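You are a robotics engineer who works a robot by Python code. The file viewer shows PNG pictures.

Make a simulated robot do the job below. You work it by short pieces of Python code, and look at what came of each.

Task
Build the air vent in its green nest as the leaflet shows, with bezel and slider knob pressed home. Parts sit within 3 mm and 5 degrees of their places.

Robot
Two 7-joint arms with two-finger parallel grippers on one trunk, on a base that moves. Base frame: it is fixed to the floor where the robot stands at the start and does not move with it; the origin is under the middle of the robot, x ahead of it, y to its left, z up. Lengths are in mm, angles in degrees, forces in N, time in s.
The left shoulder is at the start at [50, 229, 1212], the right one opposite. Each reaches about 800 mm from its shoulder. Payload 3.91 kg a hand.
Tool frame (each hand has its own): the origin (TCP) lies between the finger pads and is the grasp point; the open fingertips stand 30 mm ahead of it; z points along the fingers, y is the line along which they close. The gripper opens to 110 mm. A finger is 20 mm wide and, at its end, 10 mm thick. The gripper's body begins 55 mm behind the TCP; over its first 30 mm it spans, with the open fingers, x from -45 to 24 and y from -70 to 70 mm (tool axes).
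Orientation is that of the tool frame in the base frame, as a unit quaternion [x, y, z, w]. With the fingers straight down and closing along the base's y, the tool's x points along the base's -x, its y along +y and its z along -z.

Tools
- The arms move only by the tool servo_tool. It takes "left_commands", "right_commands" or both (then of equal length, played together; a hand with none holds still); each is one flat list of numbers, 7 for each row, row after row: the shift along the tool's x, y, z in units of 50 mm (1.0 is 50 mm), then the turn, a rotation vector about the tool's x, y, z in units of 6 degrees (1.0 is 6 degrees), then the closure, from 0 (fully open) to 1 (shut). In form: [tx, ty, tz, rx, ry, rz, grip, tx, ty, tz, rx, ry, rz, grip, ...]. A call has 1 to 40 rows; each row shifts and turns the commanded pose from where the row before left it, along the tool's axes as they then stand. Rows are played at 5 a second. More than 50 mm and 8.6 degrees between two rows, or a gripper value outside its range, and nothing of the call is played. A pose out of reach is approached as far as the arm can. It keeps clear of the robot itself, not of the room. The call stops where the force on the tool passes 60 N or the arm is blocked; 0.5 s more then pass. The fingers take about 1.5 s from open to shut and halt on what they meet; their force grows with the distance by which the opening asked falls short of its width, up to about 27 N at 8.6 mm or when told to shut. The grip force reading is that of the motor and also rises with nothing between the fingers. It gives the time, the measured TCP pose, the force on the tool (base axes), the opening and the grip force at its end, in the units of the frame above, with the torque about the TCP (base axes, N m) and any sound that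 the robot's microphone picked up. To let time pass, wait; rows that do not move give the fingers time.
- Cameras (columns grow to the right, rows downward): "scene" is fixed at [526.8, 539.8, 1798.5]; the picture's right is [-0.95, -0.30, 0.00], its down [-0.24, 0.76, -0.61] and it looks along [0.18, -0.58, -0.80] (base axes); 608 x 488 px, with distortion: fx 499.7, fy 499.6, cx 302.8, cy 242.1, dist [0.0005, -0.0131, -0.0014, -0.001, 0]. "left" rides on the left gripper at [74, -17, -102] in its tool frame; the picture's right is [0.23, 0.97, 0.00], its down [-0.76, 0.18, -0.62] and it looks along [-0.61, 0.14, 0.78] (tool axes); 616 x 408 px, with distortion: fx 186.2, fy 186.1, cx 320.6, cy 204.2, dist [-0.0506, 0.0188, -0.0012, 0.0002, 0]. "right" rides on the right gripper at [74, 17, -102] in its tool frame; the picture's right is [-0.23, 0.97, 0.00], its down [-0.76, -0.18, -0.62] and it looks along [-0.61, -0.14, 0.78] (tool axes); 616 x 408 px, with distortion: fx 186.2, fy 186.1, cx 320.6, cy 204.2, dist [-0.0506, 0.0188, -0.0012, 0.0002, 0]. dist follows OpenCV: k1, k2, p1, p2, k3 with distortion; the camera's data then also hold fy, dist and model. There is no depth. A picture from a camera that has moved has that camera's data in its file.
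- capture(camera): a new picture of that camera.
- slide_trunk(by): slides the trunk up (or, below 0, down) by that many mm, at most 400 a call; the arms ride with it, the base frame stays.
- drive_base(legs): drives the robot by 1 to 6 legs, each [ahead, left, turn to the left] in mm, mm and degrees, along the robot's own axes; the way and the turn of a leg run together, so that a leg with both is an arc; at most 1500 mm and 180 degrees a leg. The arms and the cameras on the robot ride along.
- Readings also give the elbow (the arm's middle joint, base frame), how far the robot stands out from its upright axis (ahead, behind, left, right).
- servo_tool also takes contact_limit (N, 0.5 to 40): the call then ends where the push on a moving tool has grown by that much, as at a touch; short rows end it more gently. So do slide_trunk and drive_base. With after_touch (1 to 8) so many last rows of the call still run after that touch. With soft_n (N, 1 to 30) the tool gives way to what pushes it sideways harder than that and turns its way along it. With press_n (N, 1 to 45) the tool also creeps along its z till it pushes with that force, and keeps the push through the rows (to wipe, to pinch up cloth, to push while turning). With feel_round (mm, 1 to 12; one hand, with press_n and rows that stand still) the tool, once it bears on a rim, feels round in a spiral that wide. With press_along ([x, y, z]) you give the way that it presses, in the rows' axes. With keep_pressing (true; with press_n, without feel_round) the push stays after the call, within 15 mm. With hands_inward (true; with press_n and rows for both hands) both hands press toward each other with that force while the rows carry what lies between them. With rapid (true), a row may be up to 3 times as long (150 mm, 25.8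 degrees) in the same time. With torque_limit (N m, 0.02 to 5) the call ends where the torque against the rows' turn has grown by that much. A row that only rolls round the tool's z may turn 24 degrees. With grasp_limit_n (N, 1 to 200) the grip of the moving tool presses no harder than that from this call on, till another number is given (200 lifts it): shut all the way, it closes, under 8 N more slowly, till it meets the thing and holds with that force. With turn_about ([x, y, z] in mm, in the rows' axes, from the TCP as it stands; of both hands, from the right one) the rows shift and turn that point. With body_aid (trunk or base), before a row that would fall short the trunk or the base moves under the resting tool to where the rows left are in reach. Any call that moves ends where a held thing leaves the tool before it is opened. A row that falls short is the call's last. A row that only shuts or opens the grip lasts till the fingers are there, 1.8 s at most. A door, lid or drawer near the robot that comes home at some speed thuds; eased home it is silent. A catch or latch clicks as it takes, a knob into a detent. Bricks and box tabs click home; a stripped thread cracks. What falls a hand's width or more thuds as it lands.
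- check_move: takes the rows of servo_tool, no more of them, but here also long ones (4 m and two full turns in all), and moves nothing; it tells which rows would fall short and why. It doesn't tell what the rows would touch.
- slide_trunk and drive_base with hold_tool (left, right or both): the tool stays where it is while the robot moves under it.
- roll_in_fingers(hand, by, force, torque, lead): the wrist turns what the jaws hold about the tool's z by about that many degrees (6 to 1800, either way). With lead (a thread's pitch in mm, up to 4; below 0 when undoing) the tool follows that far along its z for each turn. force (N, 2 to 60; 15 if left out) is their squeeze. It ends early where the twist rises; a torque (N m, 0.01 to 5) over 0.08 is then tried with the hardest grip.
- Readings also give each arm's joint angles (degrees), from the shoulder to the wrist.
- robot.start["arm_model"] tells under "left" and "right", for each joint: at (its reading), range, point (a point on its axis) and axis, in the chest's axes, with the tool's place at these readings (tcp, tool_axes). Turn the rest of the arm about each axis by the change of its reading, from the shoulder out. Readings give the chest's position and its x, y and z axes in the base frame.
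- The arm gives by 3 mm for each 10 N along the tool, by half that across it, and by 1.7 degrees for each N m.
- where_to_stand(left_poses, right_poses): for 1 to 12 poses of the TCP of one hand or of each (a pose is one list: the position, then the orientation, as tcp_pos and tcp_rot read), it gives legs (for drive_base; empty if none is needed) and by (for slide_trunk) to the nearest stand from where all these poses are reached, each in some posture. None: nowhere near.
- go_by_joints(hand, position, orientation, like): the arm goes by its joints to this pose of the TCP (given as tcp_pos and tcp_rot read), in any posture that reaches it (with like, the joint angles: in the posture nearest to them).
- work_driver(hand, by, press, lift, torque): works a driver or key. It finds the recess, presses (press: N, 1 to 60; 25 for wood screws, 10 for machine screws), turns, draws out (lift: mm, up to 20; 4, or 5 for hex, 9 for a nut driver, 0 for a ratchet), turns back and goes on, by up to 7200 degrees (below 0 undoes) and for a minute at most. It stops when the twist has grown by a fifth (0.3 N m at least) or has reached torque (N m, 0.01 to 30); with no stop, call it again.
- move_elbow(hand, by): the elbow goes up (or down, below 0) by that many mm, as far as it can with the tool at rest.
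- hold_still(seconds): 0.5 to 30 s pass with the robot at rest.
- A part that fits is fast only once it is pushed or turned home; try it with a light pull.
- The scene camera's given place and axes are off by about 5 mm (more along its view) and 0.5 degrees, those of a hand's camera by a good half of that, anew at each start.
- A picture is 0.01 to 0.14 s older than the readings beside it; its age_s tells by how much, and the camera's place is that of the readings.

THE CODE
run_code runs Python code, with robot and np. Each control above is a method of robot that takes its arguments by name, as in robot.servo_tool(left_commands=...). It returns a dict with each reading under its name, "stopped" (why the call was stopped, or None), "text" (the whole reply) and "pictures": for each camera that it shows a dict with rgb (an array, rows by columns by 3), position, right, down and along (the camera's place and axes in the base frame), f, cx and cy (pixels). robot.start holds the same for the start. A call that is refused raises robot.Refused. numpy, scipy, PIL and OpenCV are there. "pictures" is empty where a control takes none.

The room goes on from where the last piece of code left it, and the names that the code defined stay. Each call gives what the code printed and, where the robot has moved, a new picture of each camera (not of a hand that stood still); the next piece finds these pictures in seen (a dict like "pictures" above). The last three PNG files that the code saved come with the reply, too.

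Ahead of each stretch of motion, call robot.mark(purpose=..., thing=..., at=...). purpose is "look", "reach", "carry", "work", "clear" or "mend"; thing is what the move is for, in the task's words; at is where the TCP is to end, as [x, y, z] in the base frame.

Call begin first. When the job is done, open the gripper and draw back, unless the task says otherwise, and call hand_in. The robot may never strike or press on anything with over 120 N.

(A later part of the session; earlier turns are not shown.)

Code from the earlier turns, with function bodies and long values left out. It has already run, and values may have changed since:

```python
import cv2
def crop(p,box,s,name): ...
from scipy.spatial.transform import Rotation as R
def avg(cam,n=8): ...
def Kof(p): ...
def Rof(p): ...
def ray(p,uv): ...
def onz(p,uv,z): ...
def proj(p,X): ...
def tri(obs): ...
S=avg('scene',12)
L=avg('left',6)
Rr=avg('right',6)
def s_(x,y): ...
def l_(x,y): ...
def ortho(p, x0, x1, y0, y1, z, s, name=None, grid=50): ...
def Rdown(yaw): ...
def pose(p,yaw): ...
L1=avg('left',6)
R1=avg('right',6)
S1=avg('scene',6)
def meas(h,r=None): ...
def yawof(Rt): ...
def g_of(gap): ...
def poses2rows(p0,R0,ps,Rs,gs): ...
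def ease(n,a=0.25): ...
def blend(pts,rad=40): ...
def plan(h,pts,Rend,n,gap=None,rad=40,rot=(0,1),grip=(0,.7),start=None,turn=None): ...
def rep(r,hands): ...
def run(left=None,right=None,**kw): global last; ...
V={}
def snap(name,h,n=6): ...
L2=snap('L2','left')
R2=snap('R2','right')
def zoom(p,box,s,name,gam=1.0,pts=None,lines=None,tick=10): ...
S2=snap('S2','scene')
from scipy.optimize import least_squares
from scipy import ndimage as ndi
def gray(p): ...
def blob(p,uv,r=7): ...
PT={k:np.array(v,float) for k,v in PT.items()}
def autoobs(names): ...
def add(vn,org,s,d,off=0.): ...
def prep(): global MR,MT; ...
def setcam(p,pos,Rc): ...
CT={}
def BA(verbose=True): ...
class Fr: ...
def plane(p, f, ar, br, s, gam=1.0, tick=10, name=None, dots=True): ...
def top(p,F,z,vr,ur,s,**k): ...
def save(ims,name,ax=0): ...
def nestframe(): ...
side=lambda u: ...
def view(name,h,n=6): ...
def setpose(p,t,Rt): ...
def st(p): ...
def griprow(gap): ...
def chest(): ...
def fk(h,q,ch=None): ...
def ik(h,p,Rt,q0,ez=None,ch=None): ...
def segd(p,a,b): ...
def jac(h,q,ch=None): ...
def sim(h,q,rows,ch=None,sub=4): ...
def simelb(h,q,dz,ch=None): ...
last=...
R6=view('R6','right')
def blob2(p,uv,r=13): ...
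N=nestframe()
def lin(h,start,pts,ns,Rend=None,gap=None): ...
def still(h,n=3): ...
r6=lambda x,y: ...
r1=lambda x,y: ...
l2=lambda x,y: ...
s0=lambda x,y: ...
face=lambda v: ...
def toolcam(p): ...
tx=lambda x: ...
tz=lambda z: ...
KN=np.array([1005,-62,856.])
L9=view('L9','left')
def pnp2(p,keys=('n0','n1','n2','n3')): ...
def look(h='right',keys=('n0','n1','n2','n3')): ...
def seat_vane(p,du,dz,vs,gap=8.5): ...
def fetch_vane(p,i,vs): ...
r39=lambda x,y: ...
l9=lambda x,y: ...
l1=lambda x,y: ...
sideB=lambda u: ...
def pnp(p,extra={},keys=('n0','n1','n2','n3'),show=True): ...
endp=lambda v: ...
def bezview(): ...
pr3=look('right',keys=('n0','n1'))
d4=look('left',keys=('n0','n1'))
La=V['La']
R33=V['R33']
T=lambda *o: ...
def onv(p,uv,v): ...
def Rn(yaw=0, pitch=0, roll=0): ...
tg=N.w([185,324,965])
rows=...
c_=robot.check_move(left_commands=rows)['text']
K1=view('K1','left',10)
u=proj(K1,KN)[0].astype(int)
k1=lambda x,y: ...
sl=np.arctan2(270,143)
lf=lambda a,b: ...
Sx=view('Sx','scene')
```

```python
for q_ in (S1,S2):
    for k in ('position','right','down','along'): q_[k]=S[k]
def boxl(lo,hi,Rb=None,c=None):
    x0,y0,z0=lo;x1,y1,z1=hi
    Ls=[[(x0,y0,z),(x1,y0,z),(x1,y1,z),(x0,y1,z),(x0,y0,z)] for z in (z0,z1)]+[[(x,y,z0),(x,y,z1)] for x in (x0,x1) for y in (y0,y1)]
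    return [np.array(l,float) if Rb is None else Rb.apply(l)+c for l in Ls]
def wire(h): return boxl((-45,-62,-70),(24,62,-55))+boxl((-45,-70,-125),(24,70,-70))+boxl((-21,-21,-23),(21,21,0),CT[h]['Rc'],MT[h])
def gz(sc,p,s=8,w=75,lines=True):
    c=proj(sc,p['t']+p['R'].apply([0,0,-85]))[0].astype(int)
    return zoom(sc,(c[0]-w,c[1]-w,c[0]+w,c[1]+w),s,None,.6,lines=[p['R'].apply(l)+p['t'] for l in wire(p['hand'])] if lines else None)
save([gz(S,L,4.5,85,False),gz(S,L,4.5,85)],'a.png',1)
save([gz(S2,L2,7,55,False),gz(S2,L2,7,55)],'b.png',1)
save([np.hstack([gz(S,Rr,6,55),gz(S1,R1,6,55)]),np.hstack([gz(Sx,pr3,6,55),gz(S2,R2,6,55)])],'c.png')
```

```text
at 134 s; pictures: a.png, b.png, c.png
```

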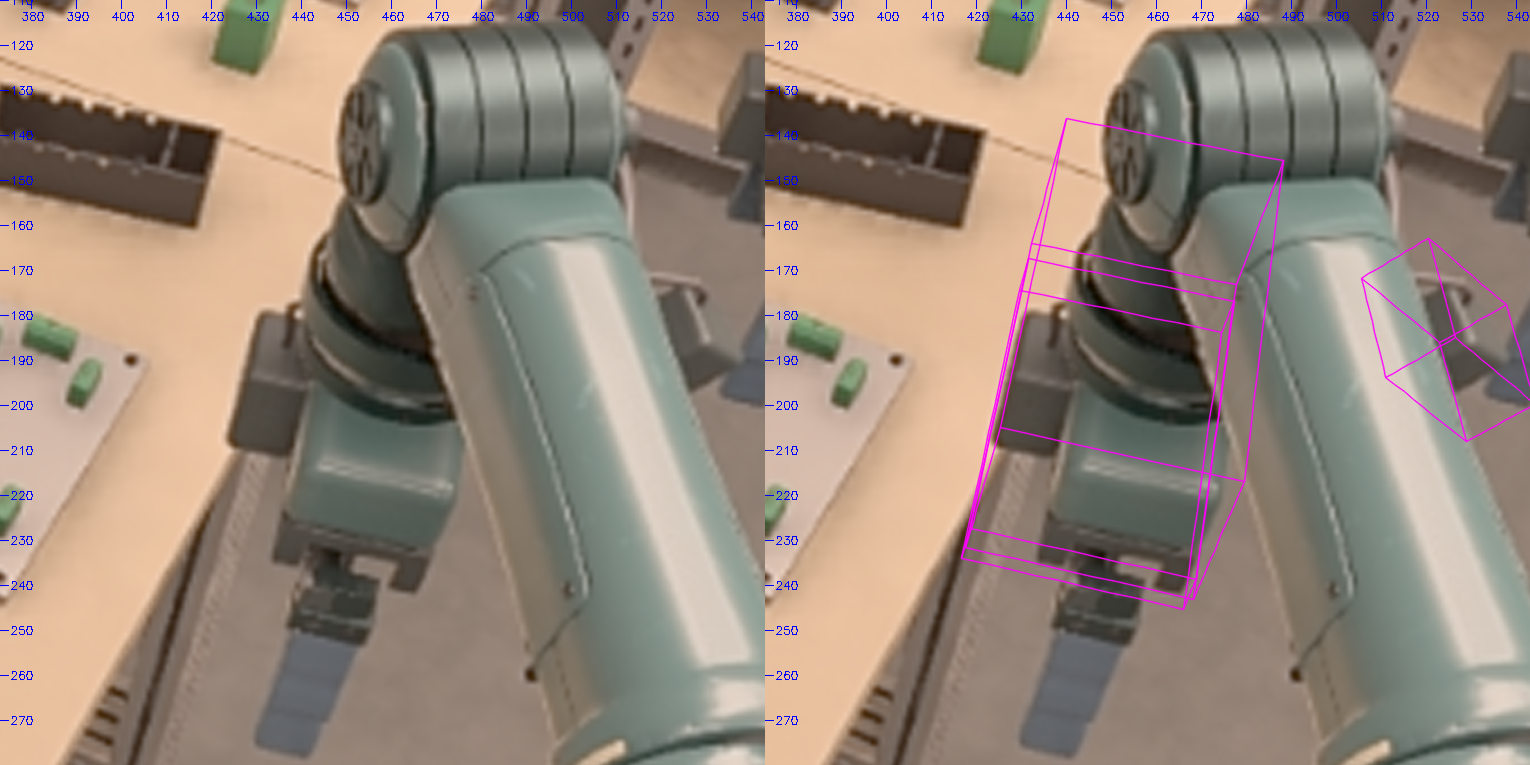

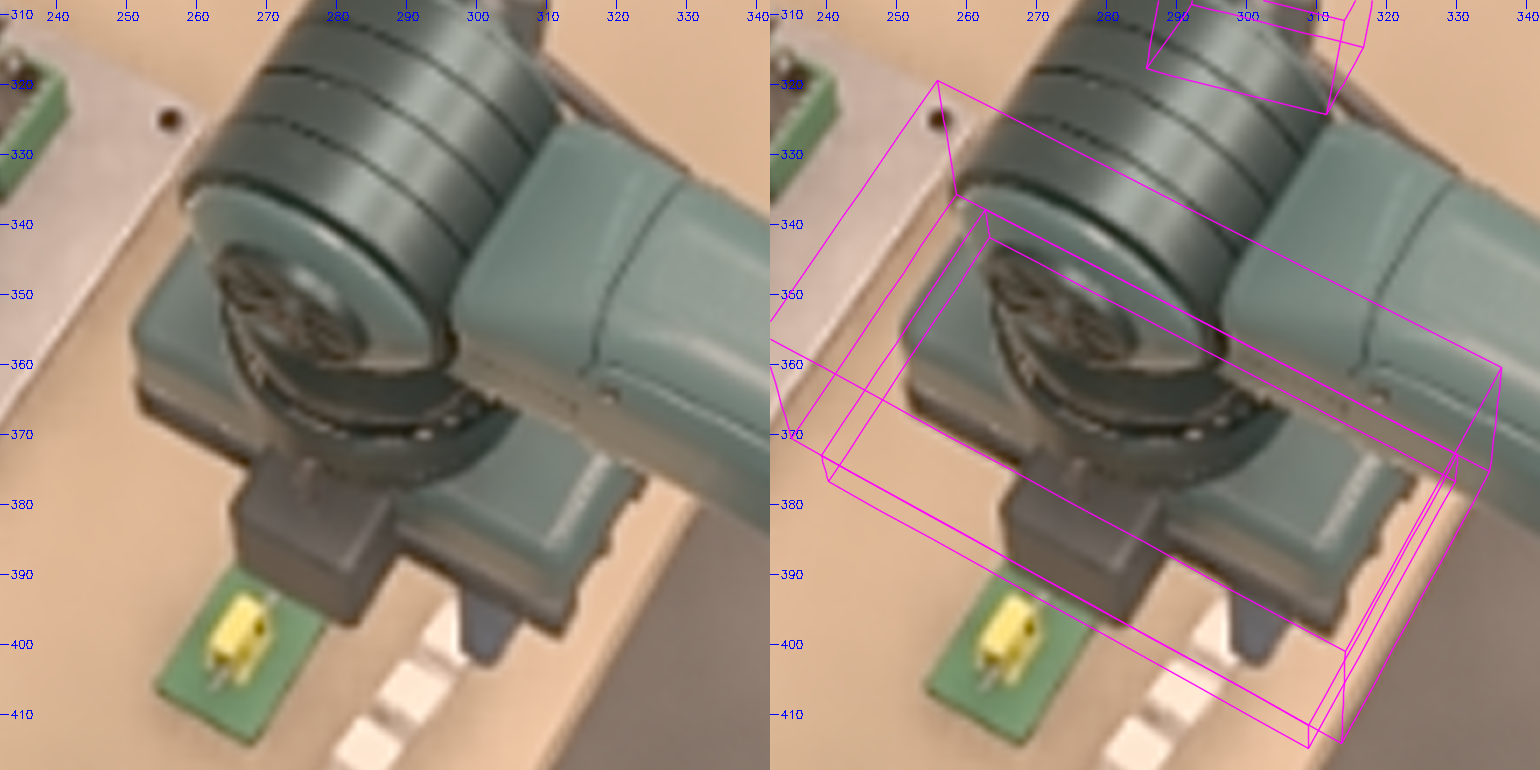

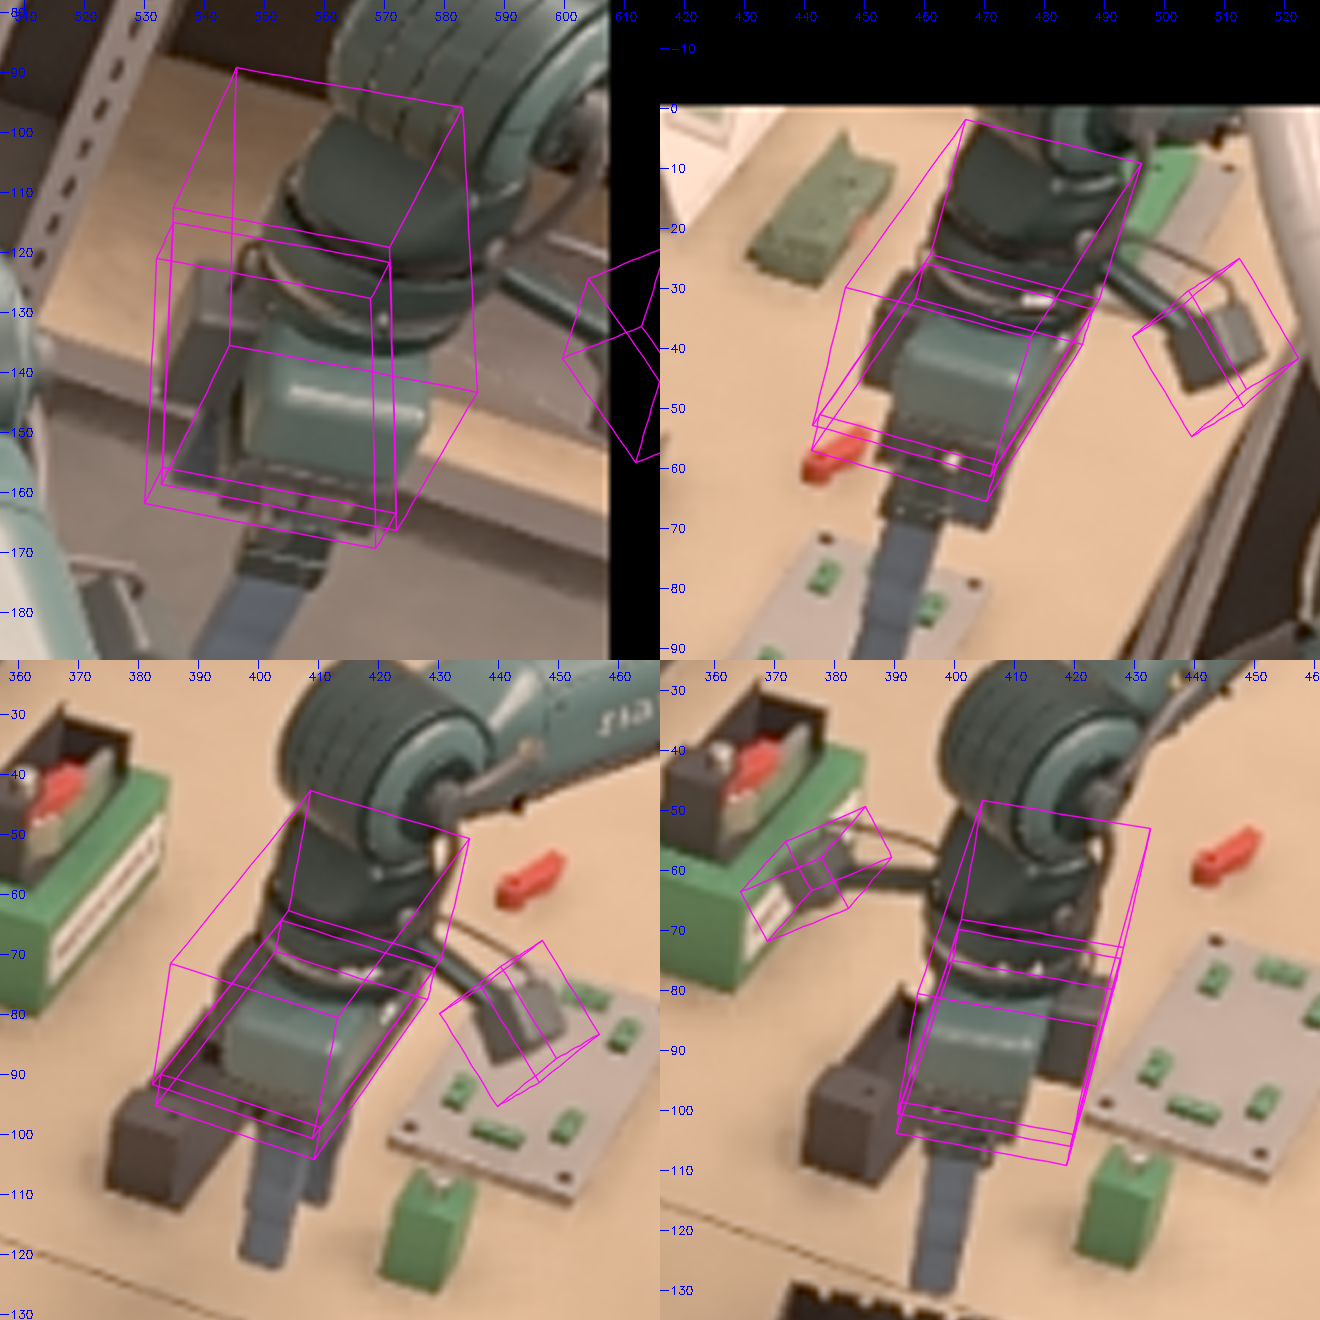

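```python
def cyl_l(a,b,r,n=16):
    a,b=np.array(a,float),np.array(b,float); d=(b-a)/np.linalg.norm(b-a); e=np.cross(d,[.3,.5,.8]); e/=np.linalg.norm(e); f=np.cross(d,e)
    t=np.linspace(0,2*np.pi,n+1)[:,None]; ring=r*(np.cos(t)*e+np.sin(t)*f); return [a+ring,b+ring]
def parts(h,gap):
    sy=-1 if h=='left' else 1
    B=[((-24,-62,-103),(24,62,-55),None,None),((-45,-18,-108),(-24,18,-70),None,None),((-13,-13,-20),(13,13,1),CT[h]['Rc'],CT[h]['position'])]
    for s_ in (-1,1):
        for (w,t,z0,z1) in ((10,10.5,2,30.5),(12,14.5,-40,2),(15,20,-55,-40)):
            ys=sorted([s_*gap/2,s_*(gap/2+t)]); B.append(((-w,ys[0],z0),(w,ys[1],z1),None,None))
    Cy=[((0,0,-103),(0,0,-135),33),((0,0,-135),(0,0,-165),30),((30,7*sy,-118),(75,17*sy,-112),6)]
    return B,Cy
def armcyl(h,q,ch=None):
    a,b,P=fk(h,q,ch); q2=np.array(q,float); q2[5]+=5; ax=(fk(h,q2,ch)[1]*b.inv()).as_rotvec(); ax/=np.linalg.norm(ax)
    d=P[4]-P[5]; d/=np.linalg.norm(d)
    return [(P[5]-ax*38,P[5]+ax*38,33),(P[5]+d*25,P[5]+d*120,33),(P[5]+d*120,P[5]+d*205,37),(P[5]+d*205,P[5]+d*335,50)]
def wire2(p,q,gap,ch):
    B,Cy=parts(p['hand'],gap); Ls=sum([boxl(*b) for b in B],[])+sum([cyl_l(*c) for c in Cy],[])
    return [p['R'].apply(l)+p['t'] for l in Ls]+sum([cyl_l(*c) for c in armcyl(p['hand'],q,ch)],[])
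ch0=(np.array([0,0,1212.]),np.eye(3))
zoom(S,(405,100,590,340),5,'a.png',.6,lines=wire2(L,robot.start['left_joint angles'],110,ch0))
zoom(Sx,(195,165,385,345),6,'b.png',.6,lines=wire2(K1,last['left_joint angles'],52,None))
zoom(Sx,(365,10,505,130),8,'c.png',.6,lines=wire2(pr3,last['right_joint angles'],39,None))
```

```text
at 134 s; pictures: a.png, b.png, c.png
```

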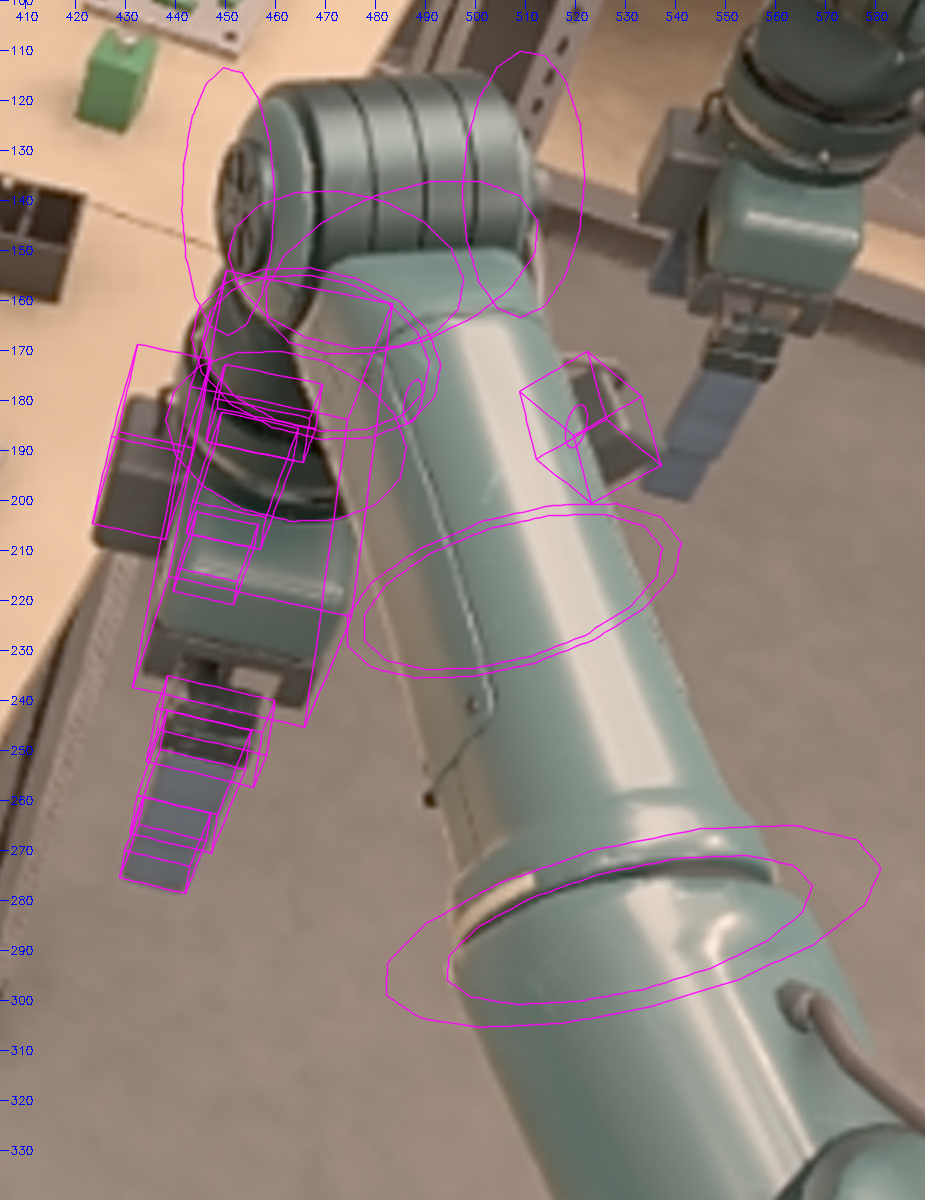

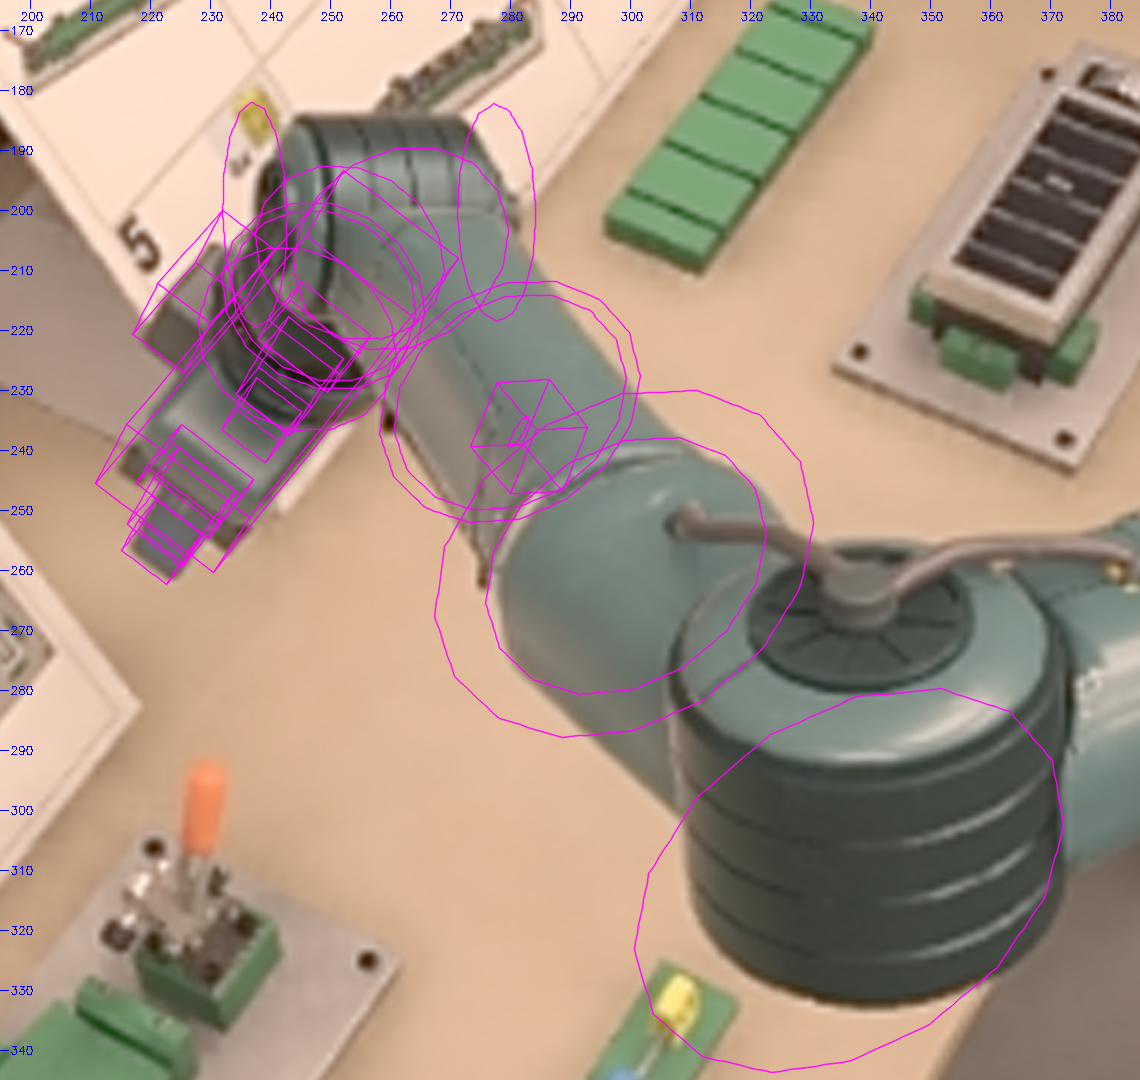

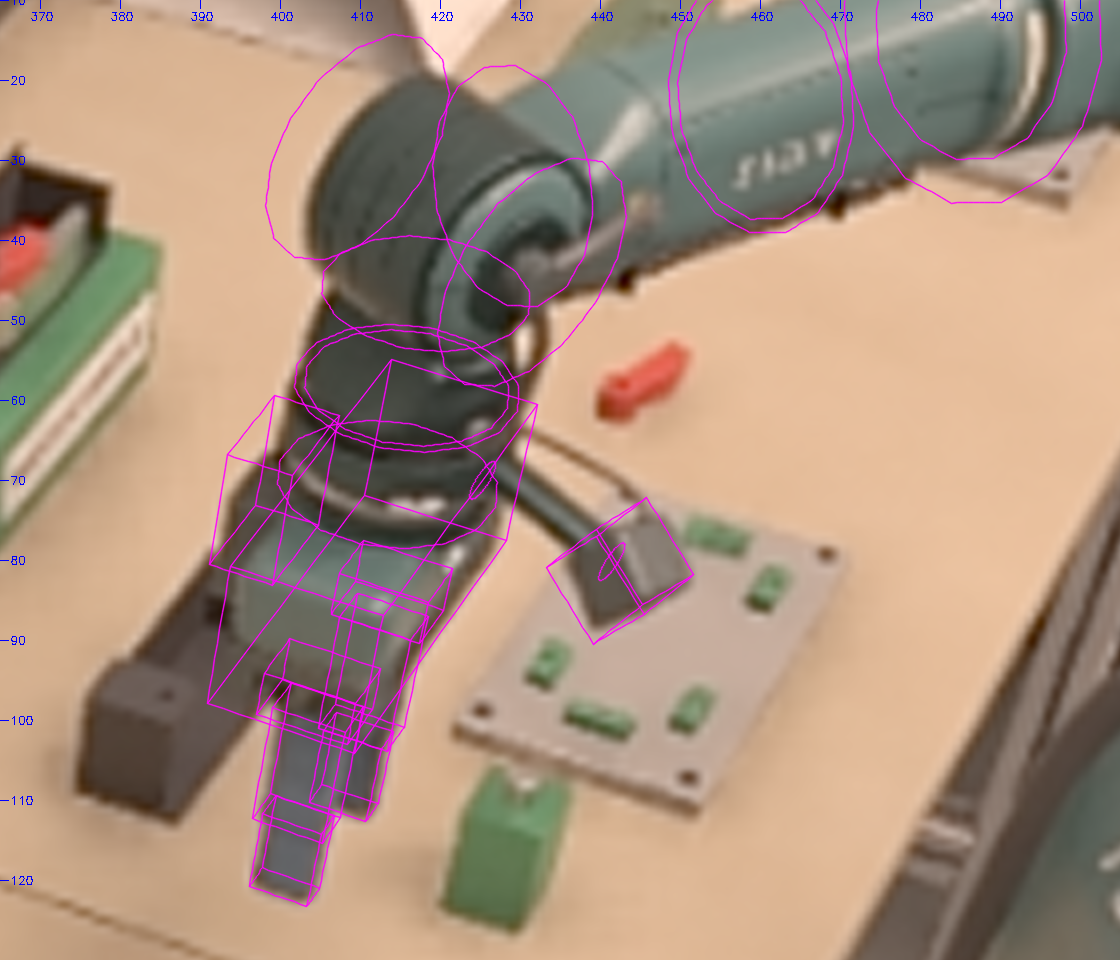

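```python
SL=np.radians(61.5); eS=np.array([np.cos(SL),0,np.sin(SL)]); eN=np.array([-np.sin(SL),0,np.cos(SL)])
BO=[(np.array([208.5,0,853.]),-146,274.),(np.array([204.,0,853.]),374.2,794)]
ls=[N.w([o+[0,v0,0],o+[0,v1,0],o+[0,v1,0]+eS*300,o+[0,v0,0]+eS*300]) for o,v0,v1 in ((BO[0][0],60,274),(BO[1][0],650,374.2))]
zoom(K1,(0,0,616,408),2.3,'a.png',1,lines=ls,tick=50)
zoom(Sx,(90,110,300,330),5,'b.png',1,lines=ls,tick=50)
def sbox(lo,hi,Rb,c,st_=4):
    g=[np.linspace(a,b,max(2,int(np.ceil((b-a)/st_))+1)) for a,b in zip(lo,hi)]
    P=np.stack(np.meshgrid(*g,indexing='ij'),-1).reshape(-1,3); P=P[((P==np.array(lo))|(P==np.array(hi))).any(1)]
    return P if Rb is None else Rb.apply(P)+c
def scyl(a,b,r,st_=4):
    a,b=np.array(a,float),np.array(b,float); r0,r1=cyl_l(a,b,r,int(2*np.pi*r/st_)+4)
    return np.vstack([r0+(r1-r0)*t for t in np.linspace(0,1,int(np.linalg.norm(b-a)/st_)+2)])
def cloud(h,gap,st_=4):
    B,Cy=parts(h,gap); B[0]=((-24,-61,-103),(24,61,-55),None,None); B[1]=((-45,-18,-105),(-24,18,-63),None,None)
    return np.vstack([sbox(*b,st_) for b in B]+[scyl(*c,st_) for c in Cy])
def sdb(P,lo,hi):
    d=np.maximum(np.array(lo)-P,P-np.array(hi)); return np.linalg.norm(np.maximum(d,0),axis=-1)+np.minimum(d.max(-1),0)
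MB=np.stack([eS,[0,1,0],eN],1)
def sdf(P,allo=False):
    D=[sdb((P-o)@MB,(-3,v0,-4),(302,v1,0)) for o,v0,v1 in BO]
    D.append(428-P[:,0]); D.append(sdb(P,(95,425,849),(135,485,970))); D.append(sdb(P,(60,470,849),(170,850,900)))
    return np.array(D) if allo else np.min(D,0)
CL=cloud('left',28,5);print(len(CL))
def Rg(psi,tau): return R.from_euler('z',psi,degrees=True)*R.from_euler('y',-tau,degrees=True)*Rdown(0)
KC=np.array([344,319.5,856.])
def gpose(psi,tau):
    Rt=Rg(psi,tau); t=np.radians(tau)
    # lowest finger corner 2 mm over the bench, a little beyond the knob's middle
    corner=np.array([10*np.sign(tau) if abs(tau)>8 else 0,0,30]); fw=R.from_euler('z',psi,degrees=True).apply([1,0,0])
    return np.array([KC[0],KC[1],851.5])-Rt.apply(corner)-fw*np.sign(tau)*(0 if abs(tau)<=8 else 7*np.cos(2*t)),Rt
def clr(p,Rt): return min(sdf(Rt.apply(CL)+p).min(),sdf((p+Rt.apply([0,0,-190]))[None])[0]-44)
taus=np.arange(-50,61,10);print('    ',taus)
for psi in range(-90,91,10):
    print(f'{psi:4d}',np.array([clr(*gpose(psi,t)) for t in taus]).round(0).astype(int))
```

```text
3340
     [-50 -40 -30 -20 -10   0  10  20  30  40  50  60]
 -90 [  1 -12 -22 -28 -28   3 -19 -25 -18  -8   5  19]
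 -80 [  5   7  -6 -18 -24   3 -21 -35 -34 -28 -20  -9]
 -70 [-15  -7  -1  -7 -19  -2 -22 -46 -43 -44 -44 -36]
 -60 [-40 -27 -12  -1 -13  -2 -20 -36 -28 -25 -26 -31]
 -50 [-63 -47 -27  -6  -8  -2 -16 -27 -15  -8  -6  -8]
 -40 [-83 -63 -40 -15  -2   3 -12 -18  -4  -2  -2  -2]
 -30 [-99 -77 -51 -22   3   3  -6  -8  -2  -2  -2  -2]
 -20 [-111  -87  -59  -27    7    3    0    3   -2   -2   -2   -2]
 -10 [-118  -93  -63  -30    6    3    6   -1   -2   -2   -2   -2]
   0 [-121  -95  -65  -31    5    3    4    2   -2   -2   -2   -1]
  10 [-118  -93  -63  -30    1    2   -2    3   -1   -2   -2   -2]
  20 [-111  -87  -59  -27   -2   -2   -8   -2   -2   -2   -2   -2]
  30 [-99 -77 -51 -22  -2  -2 -14  -8  -2  -2  -2  -2]
  40 [-83 -63 -40 -15  -2  -2 -20 -16  -2  -2  -2  -2]
  50 [-63 -47 -27  -6   1   0 -25 -23 -11  -4  -2  -4]
  60 [-40 -27 -12  -1  -5   3 -29 -32 -24 -21 -22 -27]
  70 [-15  -7  -1  -3 -10   3 -31 -42 -39 -40 -44 -40]
  80 [  5   7  -2 -14 -15   3 -31 -39 -38 -32 -24 -13]
  90 [  5  -8 -18 -25 -19   3 -28 -28 -22 -12   1  15]
at 134 s; pictures: a.png, b.png
```

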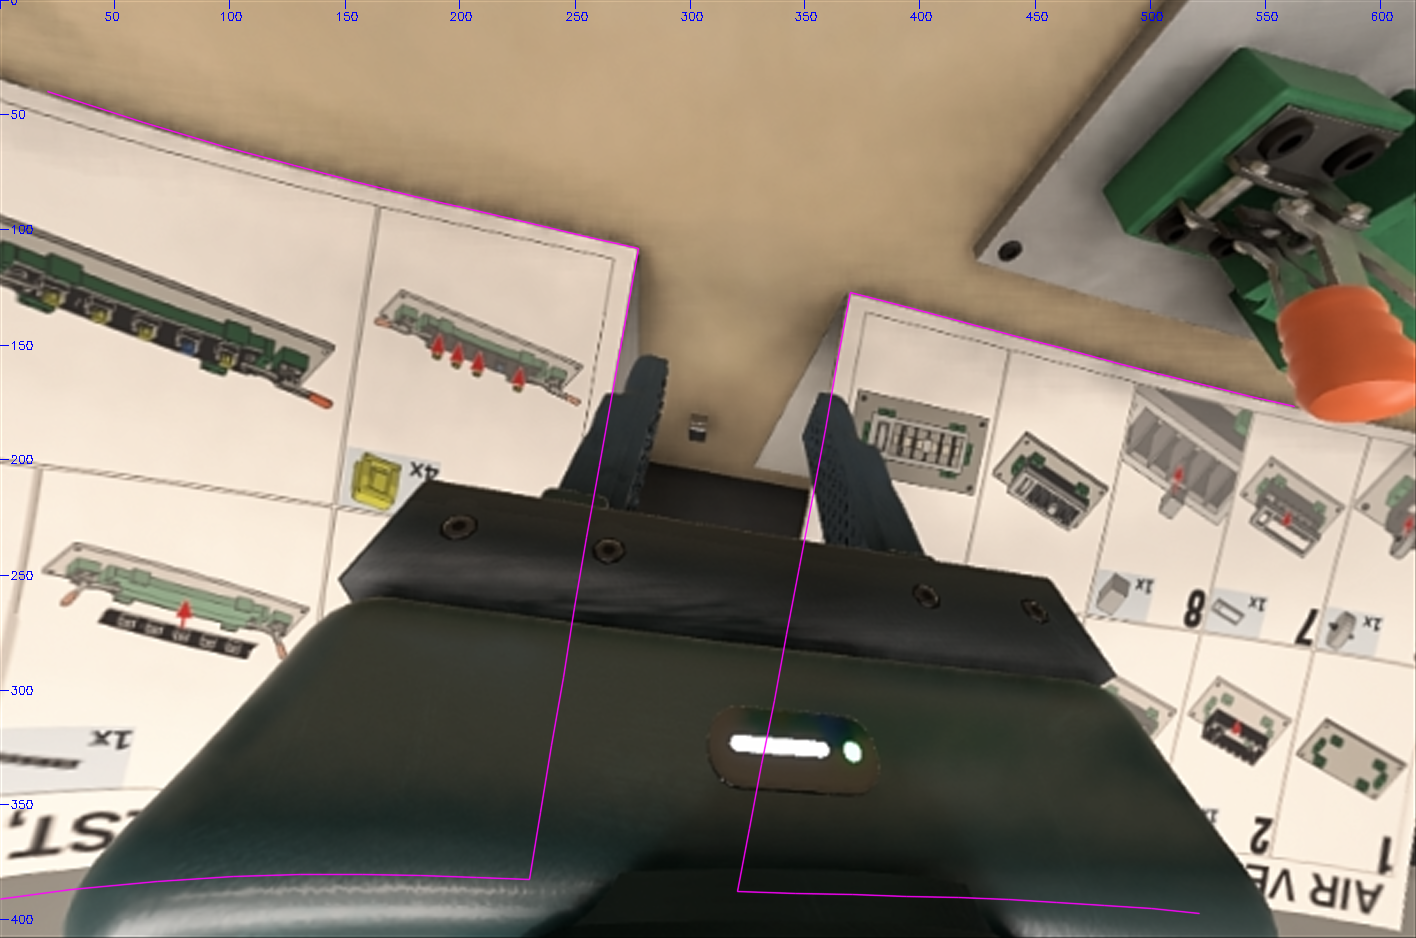

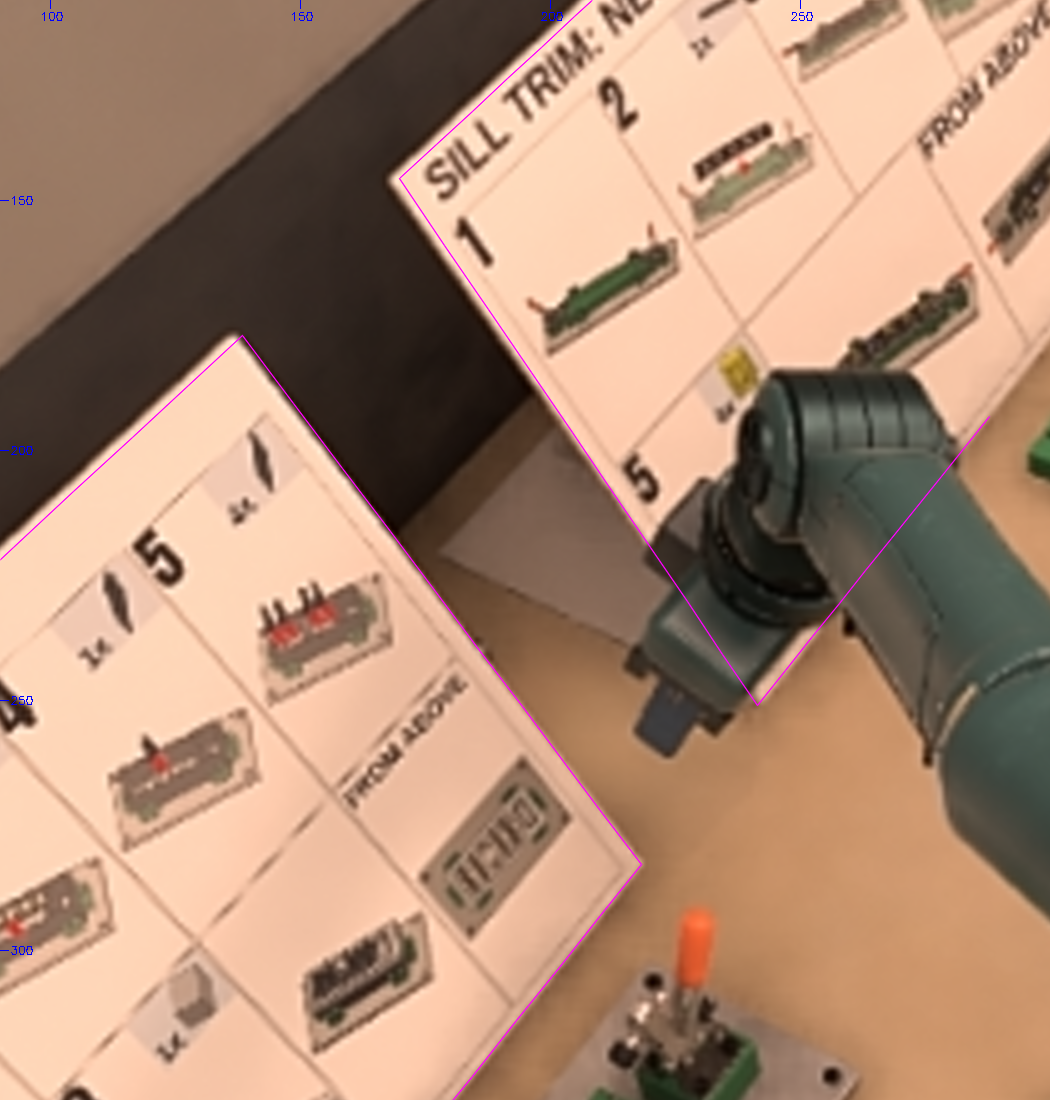

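```python
import time
SL=np.radians(60.6); eS=np.array([np.cos(SL),0,np.sin(SL)]); eN=np.array([-np.sin(SL),0,np.cos(SL)]); MB=np.stack([eS,[0,1,0],eN],1)
def prims(h,gap):
    B,Cy=parts(h,gap); B[0]=((-24,-61,-103),(24,61,-55),None,None); B[1]=((-45,-18,-105),(-24,18,-63),None,None); return B,Cy
PR=prims('left',28)
s_=np.arange(0,302,3.); 
EP=np.vstack([o+[0,ve+sg*dv,0]+s_[:,None]*eS+eN*dn for (o,ve,sg) in ((BO[0][0],274,-1),(BO[1][0],374.2,1)) for dv,dn in ((0,0),(0,-4),(8,-2),(18,-2),(30,-2))])
def gsdf(P):
    D=[]
    for lo,hi,Rb,c in PR[0]: D.append(sdb(P if Rb is None else (P-c)@Rb.as_matrix(),lo,hi))
    for a,b,r_ in PR[1]:
        a,b=np.array(a,float),np.array(b,float); l=np.linalg.norm(b-a); d=(b-a)/l; t=(P-a)@d; rr_=np.linalg.norm(P-a-t[:,None]*d,axis=1)
        D.append(sdb(np.c_[t,rr_],(0,-r_),(l,r_)))
    D.append(np.linalg.norm(P-[0,0,-190],axis=1)-44)
    return np.array(D)
CC=np.vstack([sbox(*b,1000) for b in PR[0]]+[scyl(*c,14) for c in PR[1]])
def Rx_(x): return R.from_euler('x',x[5],degrees=True)*R.from_euler('y',-x[4],degrees=True)*Rdown(x[3])
REF=np.array([0,0,-80.])
def tcp_(x): Rt=Rx_(x); return x[:3]-Rt.apply(REF),Rt
def dists(x):
    p,Rt=tcp_(x); M=Rt.as_matrix(); W=CC@M.T+p
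    return np.r_[gsdf((EP-p)@M).reshape(-1,2,len(EP)//2).min(2).ravel(),sdf(W,True).min(1),sdf((p+M@[0,0,-190])[None])[0]-44]
def state(p,Rt):
    e=(Rt*Rdown(0).inv()).as_euler('XYZ',degrees=True); return np.r_[p+Rt.apply(REF),e[2],-e[1],e[0]]
for psi in (-5,0,6,12,20):
    print(psi,[round(dists(state(*gpose(psi,t))+[0,0,0,0,0,0]).min(),1) for t in (0,5,8,10,12,14,16,18,20)])
t0=time.time();[dists(state(*gpose(6,12))) for i in range(50)];print((time.time()-t0)/50)
zoom(R6,(0,0,300,408),3,'a.png',.6,tick=20,lines=[N.w([[-125,200,849],[-125,-200,849]]),N.w([[-256,100,900],[-256,-100,900]]),N.w([[-226,100,900],[-226,-100,900]])])
zoom(S1,(380,150,608,460),3.5,'b.png',.6,tick=20,lines=[N.w([[-125,400,849],[-125,-200,849]]),N.w([[-256,100,900],[-256,-100,900]]),N.w([[-226,100,900],[-226,-100,900]]),N.w([[-356,0,1100],[-356,0,0]])])
```

```text
-5 [np.float64(2.0), np.float64(3.5), np.float64(6.4), np.float64(8.0), np.float64(6.3), np.float64(3.4), np.float64(0.6), np.float64(-2.0), np.float64(-1.8)]
0 [np.float64(2.0), np.float64(1.8), np.float64(3.9), np.float64(5.3), np.float64(7.8), np.float64(7.8), np.float64(5.1), np.float64(2.5), np.float64(0.0)]
6 [np.float64(2.0), np.float64(-0.2), np.float64(0.8), np.float64(1.8), np.float64(3.9), np.float64(6.4), np.float64(3.7), np.float64(1.2), np.float64(0.6)]
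12 [np.float64(1.4), np.float64(-2.2), np.float64(-2.4), np.float64(-1.7), np.float64(-0.2), np.float64(1.9), np.float64(3.9), np.float64(2.9), np.float64(1.8)]
20 [np.float64(-4.8), np.float64(-4.8), np.float64(-6.6), np.float64(-6.4), np.float64(-5.7), np.float64(-4.1), np.float64(-2.0), np.float64(-2.6), np.float64(-4.5)]
0.0012459802627563478
at 134 s; pictures: a.png, b.png
```

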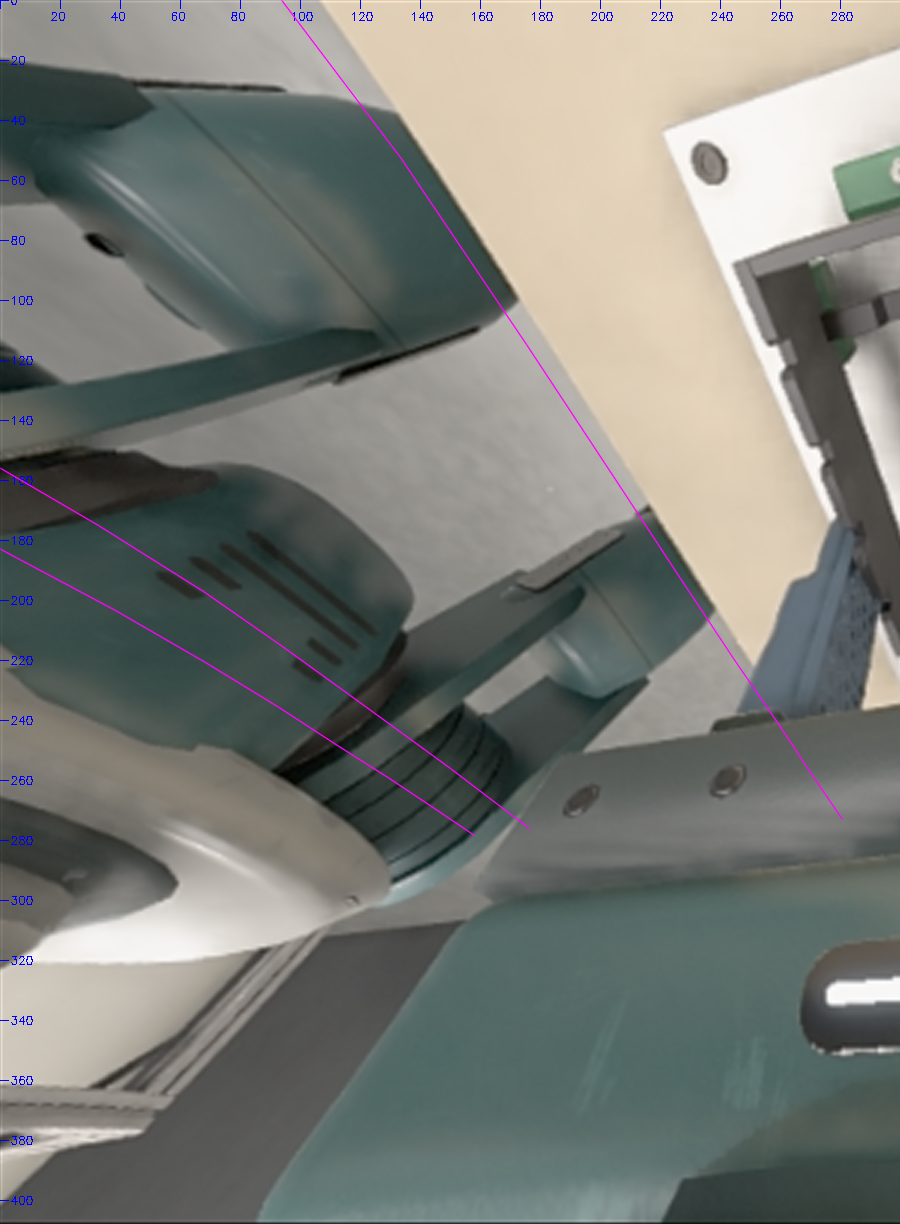

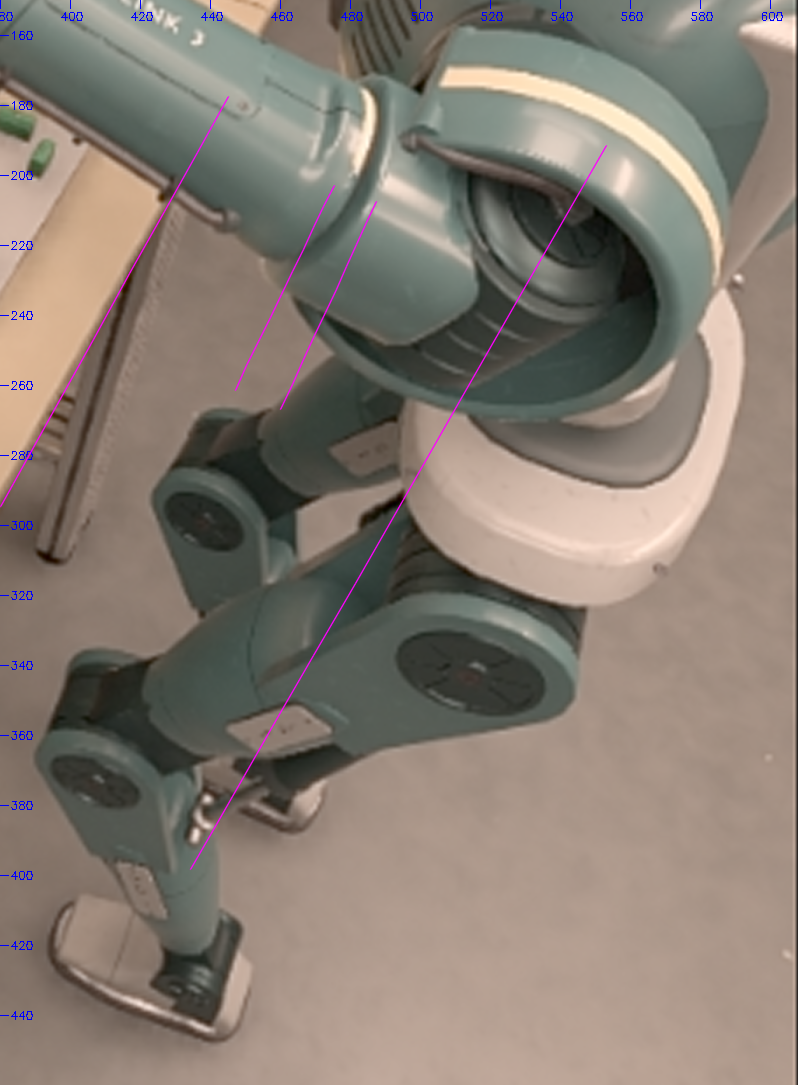

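```python
HU=[sbox(*b,1000) for b in PR[0]]+[np.vstack(cyl_l(*c,20)) for c in PR[1]]
def cspace(psi,pit,rol,vs,ns):
    M=Rx_([0,0,0,psi,pit,rol]).as_matrix(); im=np.ones((440,440),np.uint8)
    pj=lambda P:np.c_[((P-REF)@M.T)[:,1],((P-REF)@M.T)@eN]+220
    for P in HU: cv2.fillConvexPoly(im,cv2.convexHull(np.round(pj(P)).astype(np.int32)),0)
    c=pj(np.array([[0,0,-190.]]))[0]; cv2.circle(im,(int(round(c[0])),int(round(c[1]))),42,0,-1)
    D=cv2.distanceTransform(im,cv2.DIST_L2,cv2.DIST_MASK_PRECISE); D=ndi.minimum_filter1d(D,5,0)
    A=np.minimum.accumulate(D,1); B=np.minimum.accumulate(D[:,::-1],1)[:,::-1]
    # n measured from the left board's face; board middles at -2 and -6
    return np.minimum(A[np.ix_(220-6-ns,220+274-vs)],B[np.ix_(220-2-ns,220+374-vs)])
vs=np.arange(284,366,2);ns=np.arange(-90,80,2);psis=np.arange(-12,94,3);pits=np.arange(0,49,4);rols=np.arange(-20,21,4)
t0=time.time()
G=np.array([[[cspace(a,b,c,vs,ns) for c in rols] for b in pits] for a in psis],np.float32);print(G.shape,time.time()-t0)
xg=state(*gpose(0,13)); ng=(xg[:3]-BO[1][0])@eN; print(xg,ng)
gi=(4,3,5,np.abs(ns-ng).argmin(),np.abs(vs-324).argmin()); print(G[gi])
for nm,sub,idx in (('all',G,gi),('roll0',G[:,:,5],gi[:2]+gi[3:]),('roll0,pitch12',G[:,3,5],gi[:1]+gi[3:])):
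    for th in range(12,0,-1):
        lab,_=ndi.label(sub>=th); l=lab[idx]
        if l and (lab[...,-1,:]==l).any(): print(nm,th); break
```

```text
(36, 13, 11, 85, 41) 19.98793363571167
[322.7 319.5 960.9   0.   13.   -0. ] -50.43628745387941
9.0
all 8
roll0 2
roll0,pitch12 2
at 134 s; pictures: none, as the robot has not moved
```

```python
plane(toolcam(K1),tx(24),(-75,75),(-110,-40),8,tick=5,gam=.6,name='a.png')
from scipy.sparse import coo_matrix
from scipy.sparse.csgraph import dijkstra
ok=G>=7.9; idx=-np.ones(G.shape,np.int32); idx[ok]=np.arange(ok.sum()); print(ok.sum())
I=[];J=[];W=[]
for ax,w in enumerate((3*1.1,4*1.3,4*1.3,2,2)):
    a=[slice(None)]*5;b=list(a);a[ax]=slice(0,-1);b[ax]=slice(1,None);a=tuple(a);b=tuple(b)
    m=ok[a]&ok[b]; I.append(idx[a][m]);J.append(idx[b][m]);W.append((w*(1+.15*np.maximum(0,16-G[a][m]))).astype(np.float32))
A=coo_matrix((np.concatenate(W),(np.concatenate(I),np.concatenate(J))),shape=(ok.sum(),)*2).tocsr()
dd,pre=dijkstra(A,False,idx[gi],True)
cells=np.argwhere(ok); ends=np.where(cells[:,3]==len(ns)-1)[0]; e=ends[dd[ends].argmin()]
pa=[]
while e>=0: pa.append(cells[e]); e=pre[e]
pa=np.array(pa); PA=np.c_[ns[pa[:,3]],vs[pa[:,4]],psis[pa[:,0]],pits[pa[:,1]],rols[pa[:,2]],G[tuple(pa.T)]]
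print(PA[::5])
del I,J,W,A
```

```text
1700586
[[ 78.  322.   84.   24.  -12.   17.5]
 [ 68.  322.   84.   24.  -12.   17. ]
 [ 60.  320.   84.   24.  -12.   16.1]
 [ 50.  320.   84.   24.  -12.   17.1]
 [ 40.  320.   84.   24.  -12.   15.8]
 [ 32.  318.   84.   24.  -12.   14.6]
 [ 24.  316.   84.   24.  -12.   13.2]
 [ 16.  316.   81.   24.  -12.   13. ]
 [  8.  316.   78.   24.  -12.   13. ]
 [  0.  314.   78.   24.  -12.   13. ]
 [ -6.  312.   75.   24.  -12.   10.4]
 [-12.  312.   72.   24.  -16.   10.2]
 [-16.  310.   69.   24.  -20.   11. ]
 [-22.  310.   63.   24.  -20.   10. ]
 [-28.  310.   57.   24.  -20.    9.9]
 [-34.  310.   51.   24.  -20.    8.2]
 [-38.  312.   45.   24.  -20.    9.2]
 [-40.  314.   39.   24.  -16.    8.5]
 [-44.  314.   30.   24.  -16.   10.8]
 [-48.  314.   24.   24.  -12.   10. ]
 [-50.  314.   15.   24.   -8.   10. ]
 [-52.  316.    9.   20.   -8.   12. ]
 [-52.  322.    6.   20.   -4.   12.2]
 [-52.  324.    3.   12.    0.   12. ]]
at 134 s; pictures: a.png
```

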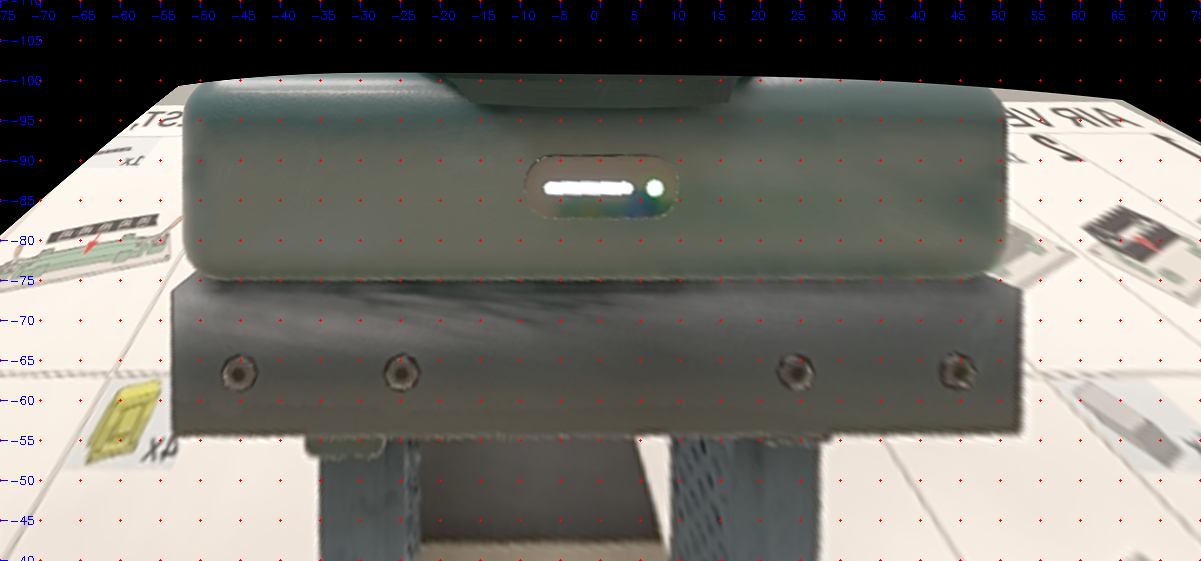

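```python
def prims(h,gap):
    B,Cy=parts(h,gap); B[0]=((-24,-56,-103),(24,56,-55),None,None); B[1]=((-45,-18,-105),(-24,18,-63),None,None); return B,Cy
PR=prims('left',28); CC=np.vstack([sbox(*b,1000) for b in PR[0]]+[scyl(*c,14) for c in PR[1]])
def mk(n,v,psi,pit,rol,z=985):
    s=(z-853-n*eN[2])/eS[2]; P=BO[1][0]+eS*s+eN*n; return np.array([P[0],v,z,psi,pit,rol])
K=11; ii=np.linspace(0,len(PA)-1,K).astype(int); Y0=PA[ii,:5].astype(float); Y0[-1]=[-50,323,3,13,-1.5]
wv=np.array([1,1,1.1,1.4,1.4])
def full(y): Y=Y0.copy(); Y[:-1]=y.reshape(K-1,5); Y[0,0]=78; return Y
def res(y):
    Y=full(y); r=[]
    for a,b in zip(Y,Y[1:]):
        for t in (0,1/3,2/3): r.append(np.maximum(0,19-dists(mk(*(a+(b-a)*t))))**1.5*.5)
    return np.r_[np.concatenate(r),(np.diff(Y,axis=0)*wv).ravel()*.15,(np.diff(Y,2,axis=0)*wv).ravel()*.4,Y[:,4]*.15,(Y[0,2:]-[0,25,0])*.06]
nd=len(dists(mk(*Y0[0]))); m=len(res(Y0[:-1].ravel()))
sp=np.zeros((m,(K-1)*5),bool)
for k in range(K-1):
    c=slice(5*k,5*k+5); sp[max(0,k-1)*3*nd:(k+1)*3*nd,c]=1; o=(K-1)*3*nd
    sp[o+max(0,k-1)*5:o+(k+1)*5,c]=1; o+=(K-1)*5; sp[o+max(0,k-2)*5:o+min(K-2,k+1)*5,c]=1; o+=(K-2)*5; sp[o+k,c]=1
sp[-3:,:5]=1
t0=time.time(); s=least_squares(res,Y0[:-1].ravel(),jac_sparsity=sp,diff_step=None,max_nfev=40); Y=full(s.x); print(time.time()-t0,s.cost)
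for a,b in zip(Y,np.r_[Y[1:],Y[-1:]]):
    x=mk(*a); p_,R_=tcp_(x); print(a,'tip',p_+R_.apply([0,0,30]),'wrist',p_+R_.apply([0,0,-190]),'clr',round(min(dists(mk(*(a+(b-a)*t))).min() for t in np.linspace(0,1,6)),1))
```

```text
24.465352058410645 3069.2627150661547
[ 78.  314.5  88.7  23.7  -6.2] tip [233.  303.7 884.8] wrist [ 144.7  325.3 1085.2] clr 18.5
[ 58.1 314.   91.   29.3  -6.4] tip [265.6 303.3 889.7] wrist [ 157.8  324.6 1080.3] clr 17.1
[ 36.  314.1  90.8  35.7  -5.9] tip [301.2 304.8 896.1] wrist [ 173.   323.3 1073.9] clr 14.7
[ 12.7 314.5  85.3  41.6  -5.1] tip [336.8 307.2 903.1] wrist [ 190.8  321.9 1066.9] clr 14.2
[ -4.6 313.8  80.3  46.7 -10.7] tip [363.7 299.8 910.9] wrist [ 203.7  327.8 1059.1] clr 12.6
[-18.5 309.1  68.8  44.7 -23.9] tip [377.  277.4 913.5] wrist [ 222.2  340.7 1056.5] clr 12.6
[-28.4 307.8  61.9  33.7 -30.6] tip [371.9 261.1 906.2] wrist [ 250.   354.4 1063.8] clr 9.7
[-37.4 311.2  43.6  26.  -20.4] tip [369.6 276.7 892.4] wrist [ 273.1  345.7 1077.6] clr 9.6
[-46.7 313.6  18.9  21.3  -8.6] tip [372.  298.2 883.7] wrist [ 292.   328.9 1086.3] clr 11.1
[-55.4 317.9   1.7  20.2  -2.5] tip [379.8 313.3 881.8] wrist [ 304.   322.5 1088.2] clr 10.1
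[-50.  323.    3.   13.   -1.5] tip [360.5 320.2 877.9] wrist [ 311.   325.8 1092.1] clr 10.1
at 134 s; pictures: none, as the robot has not moved
```

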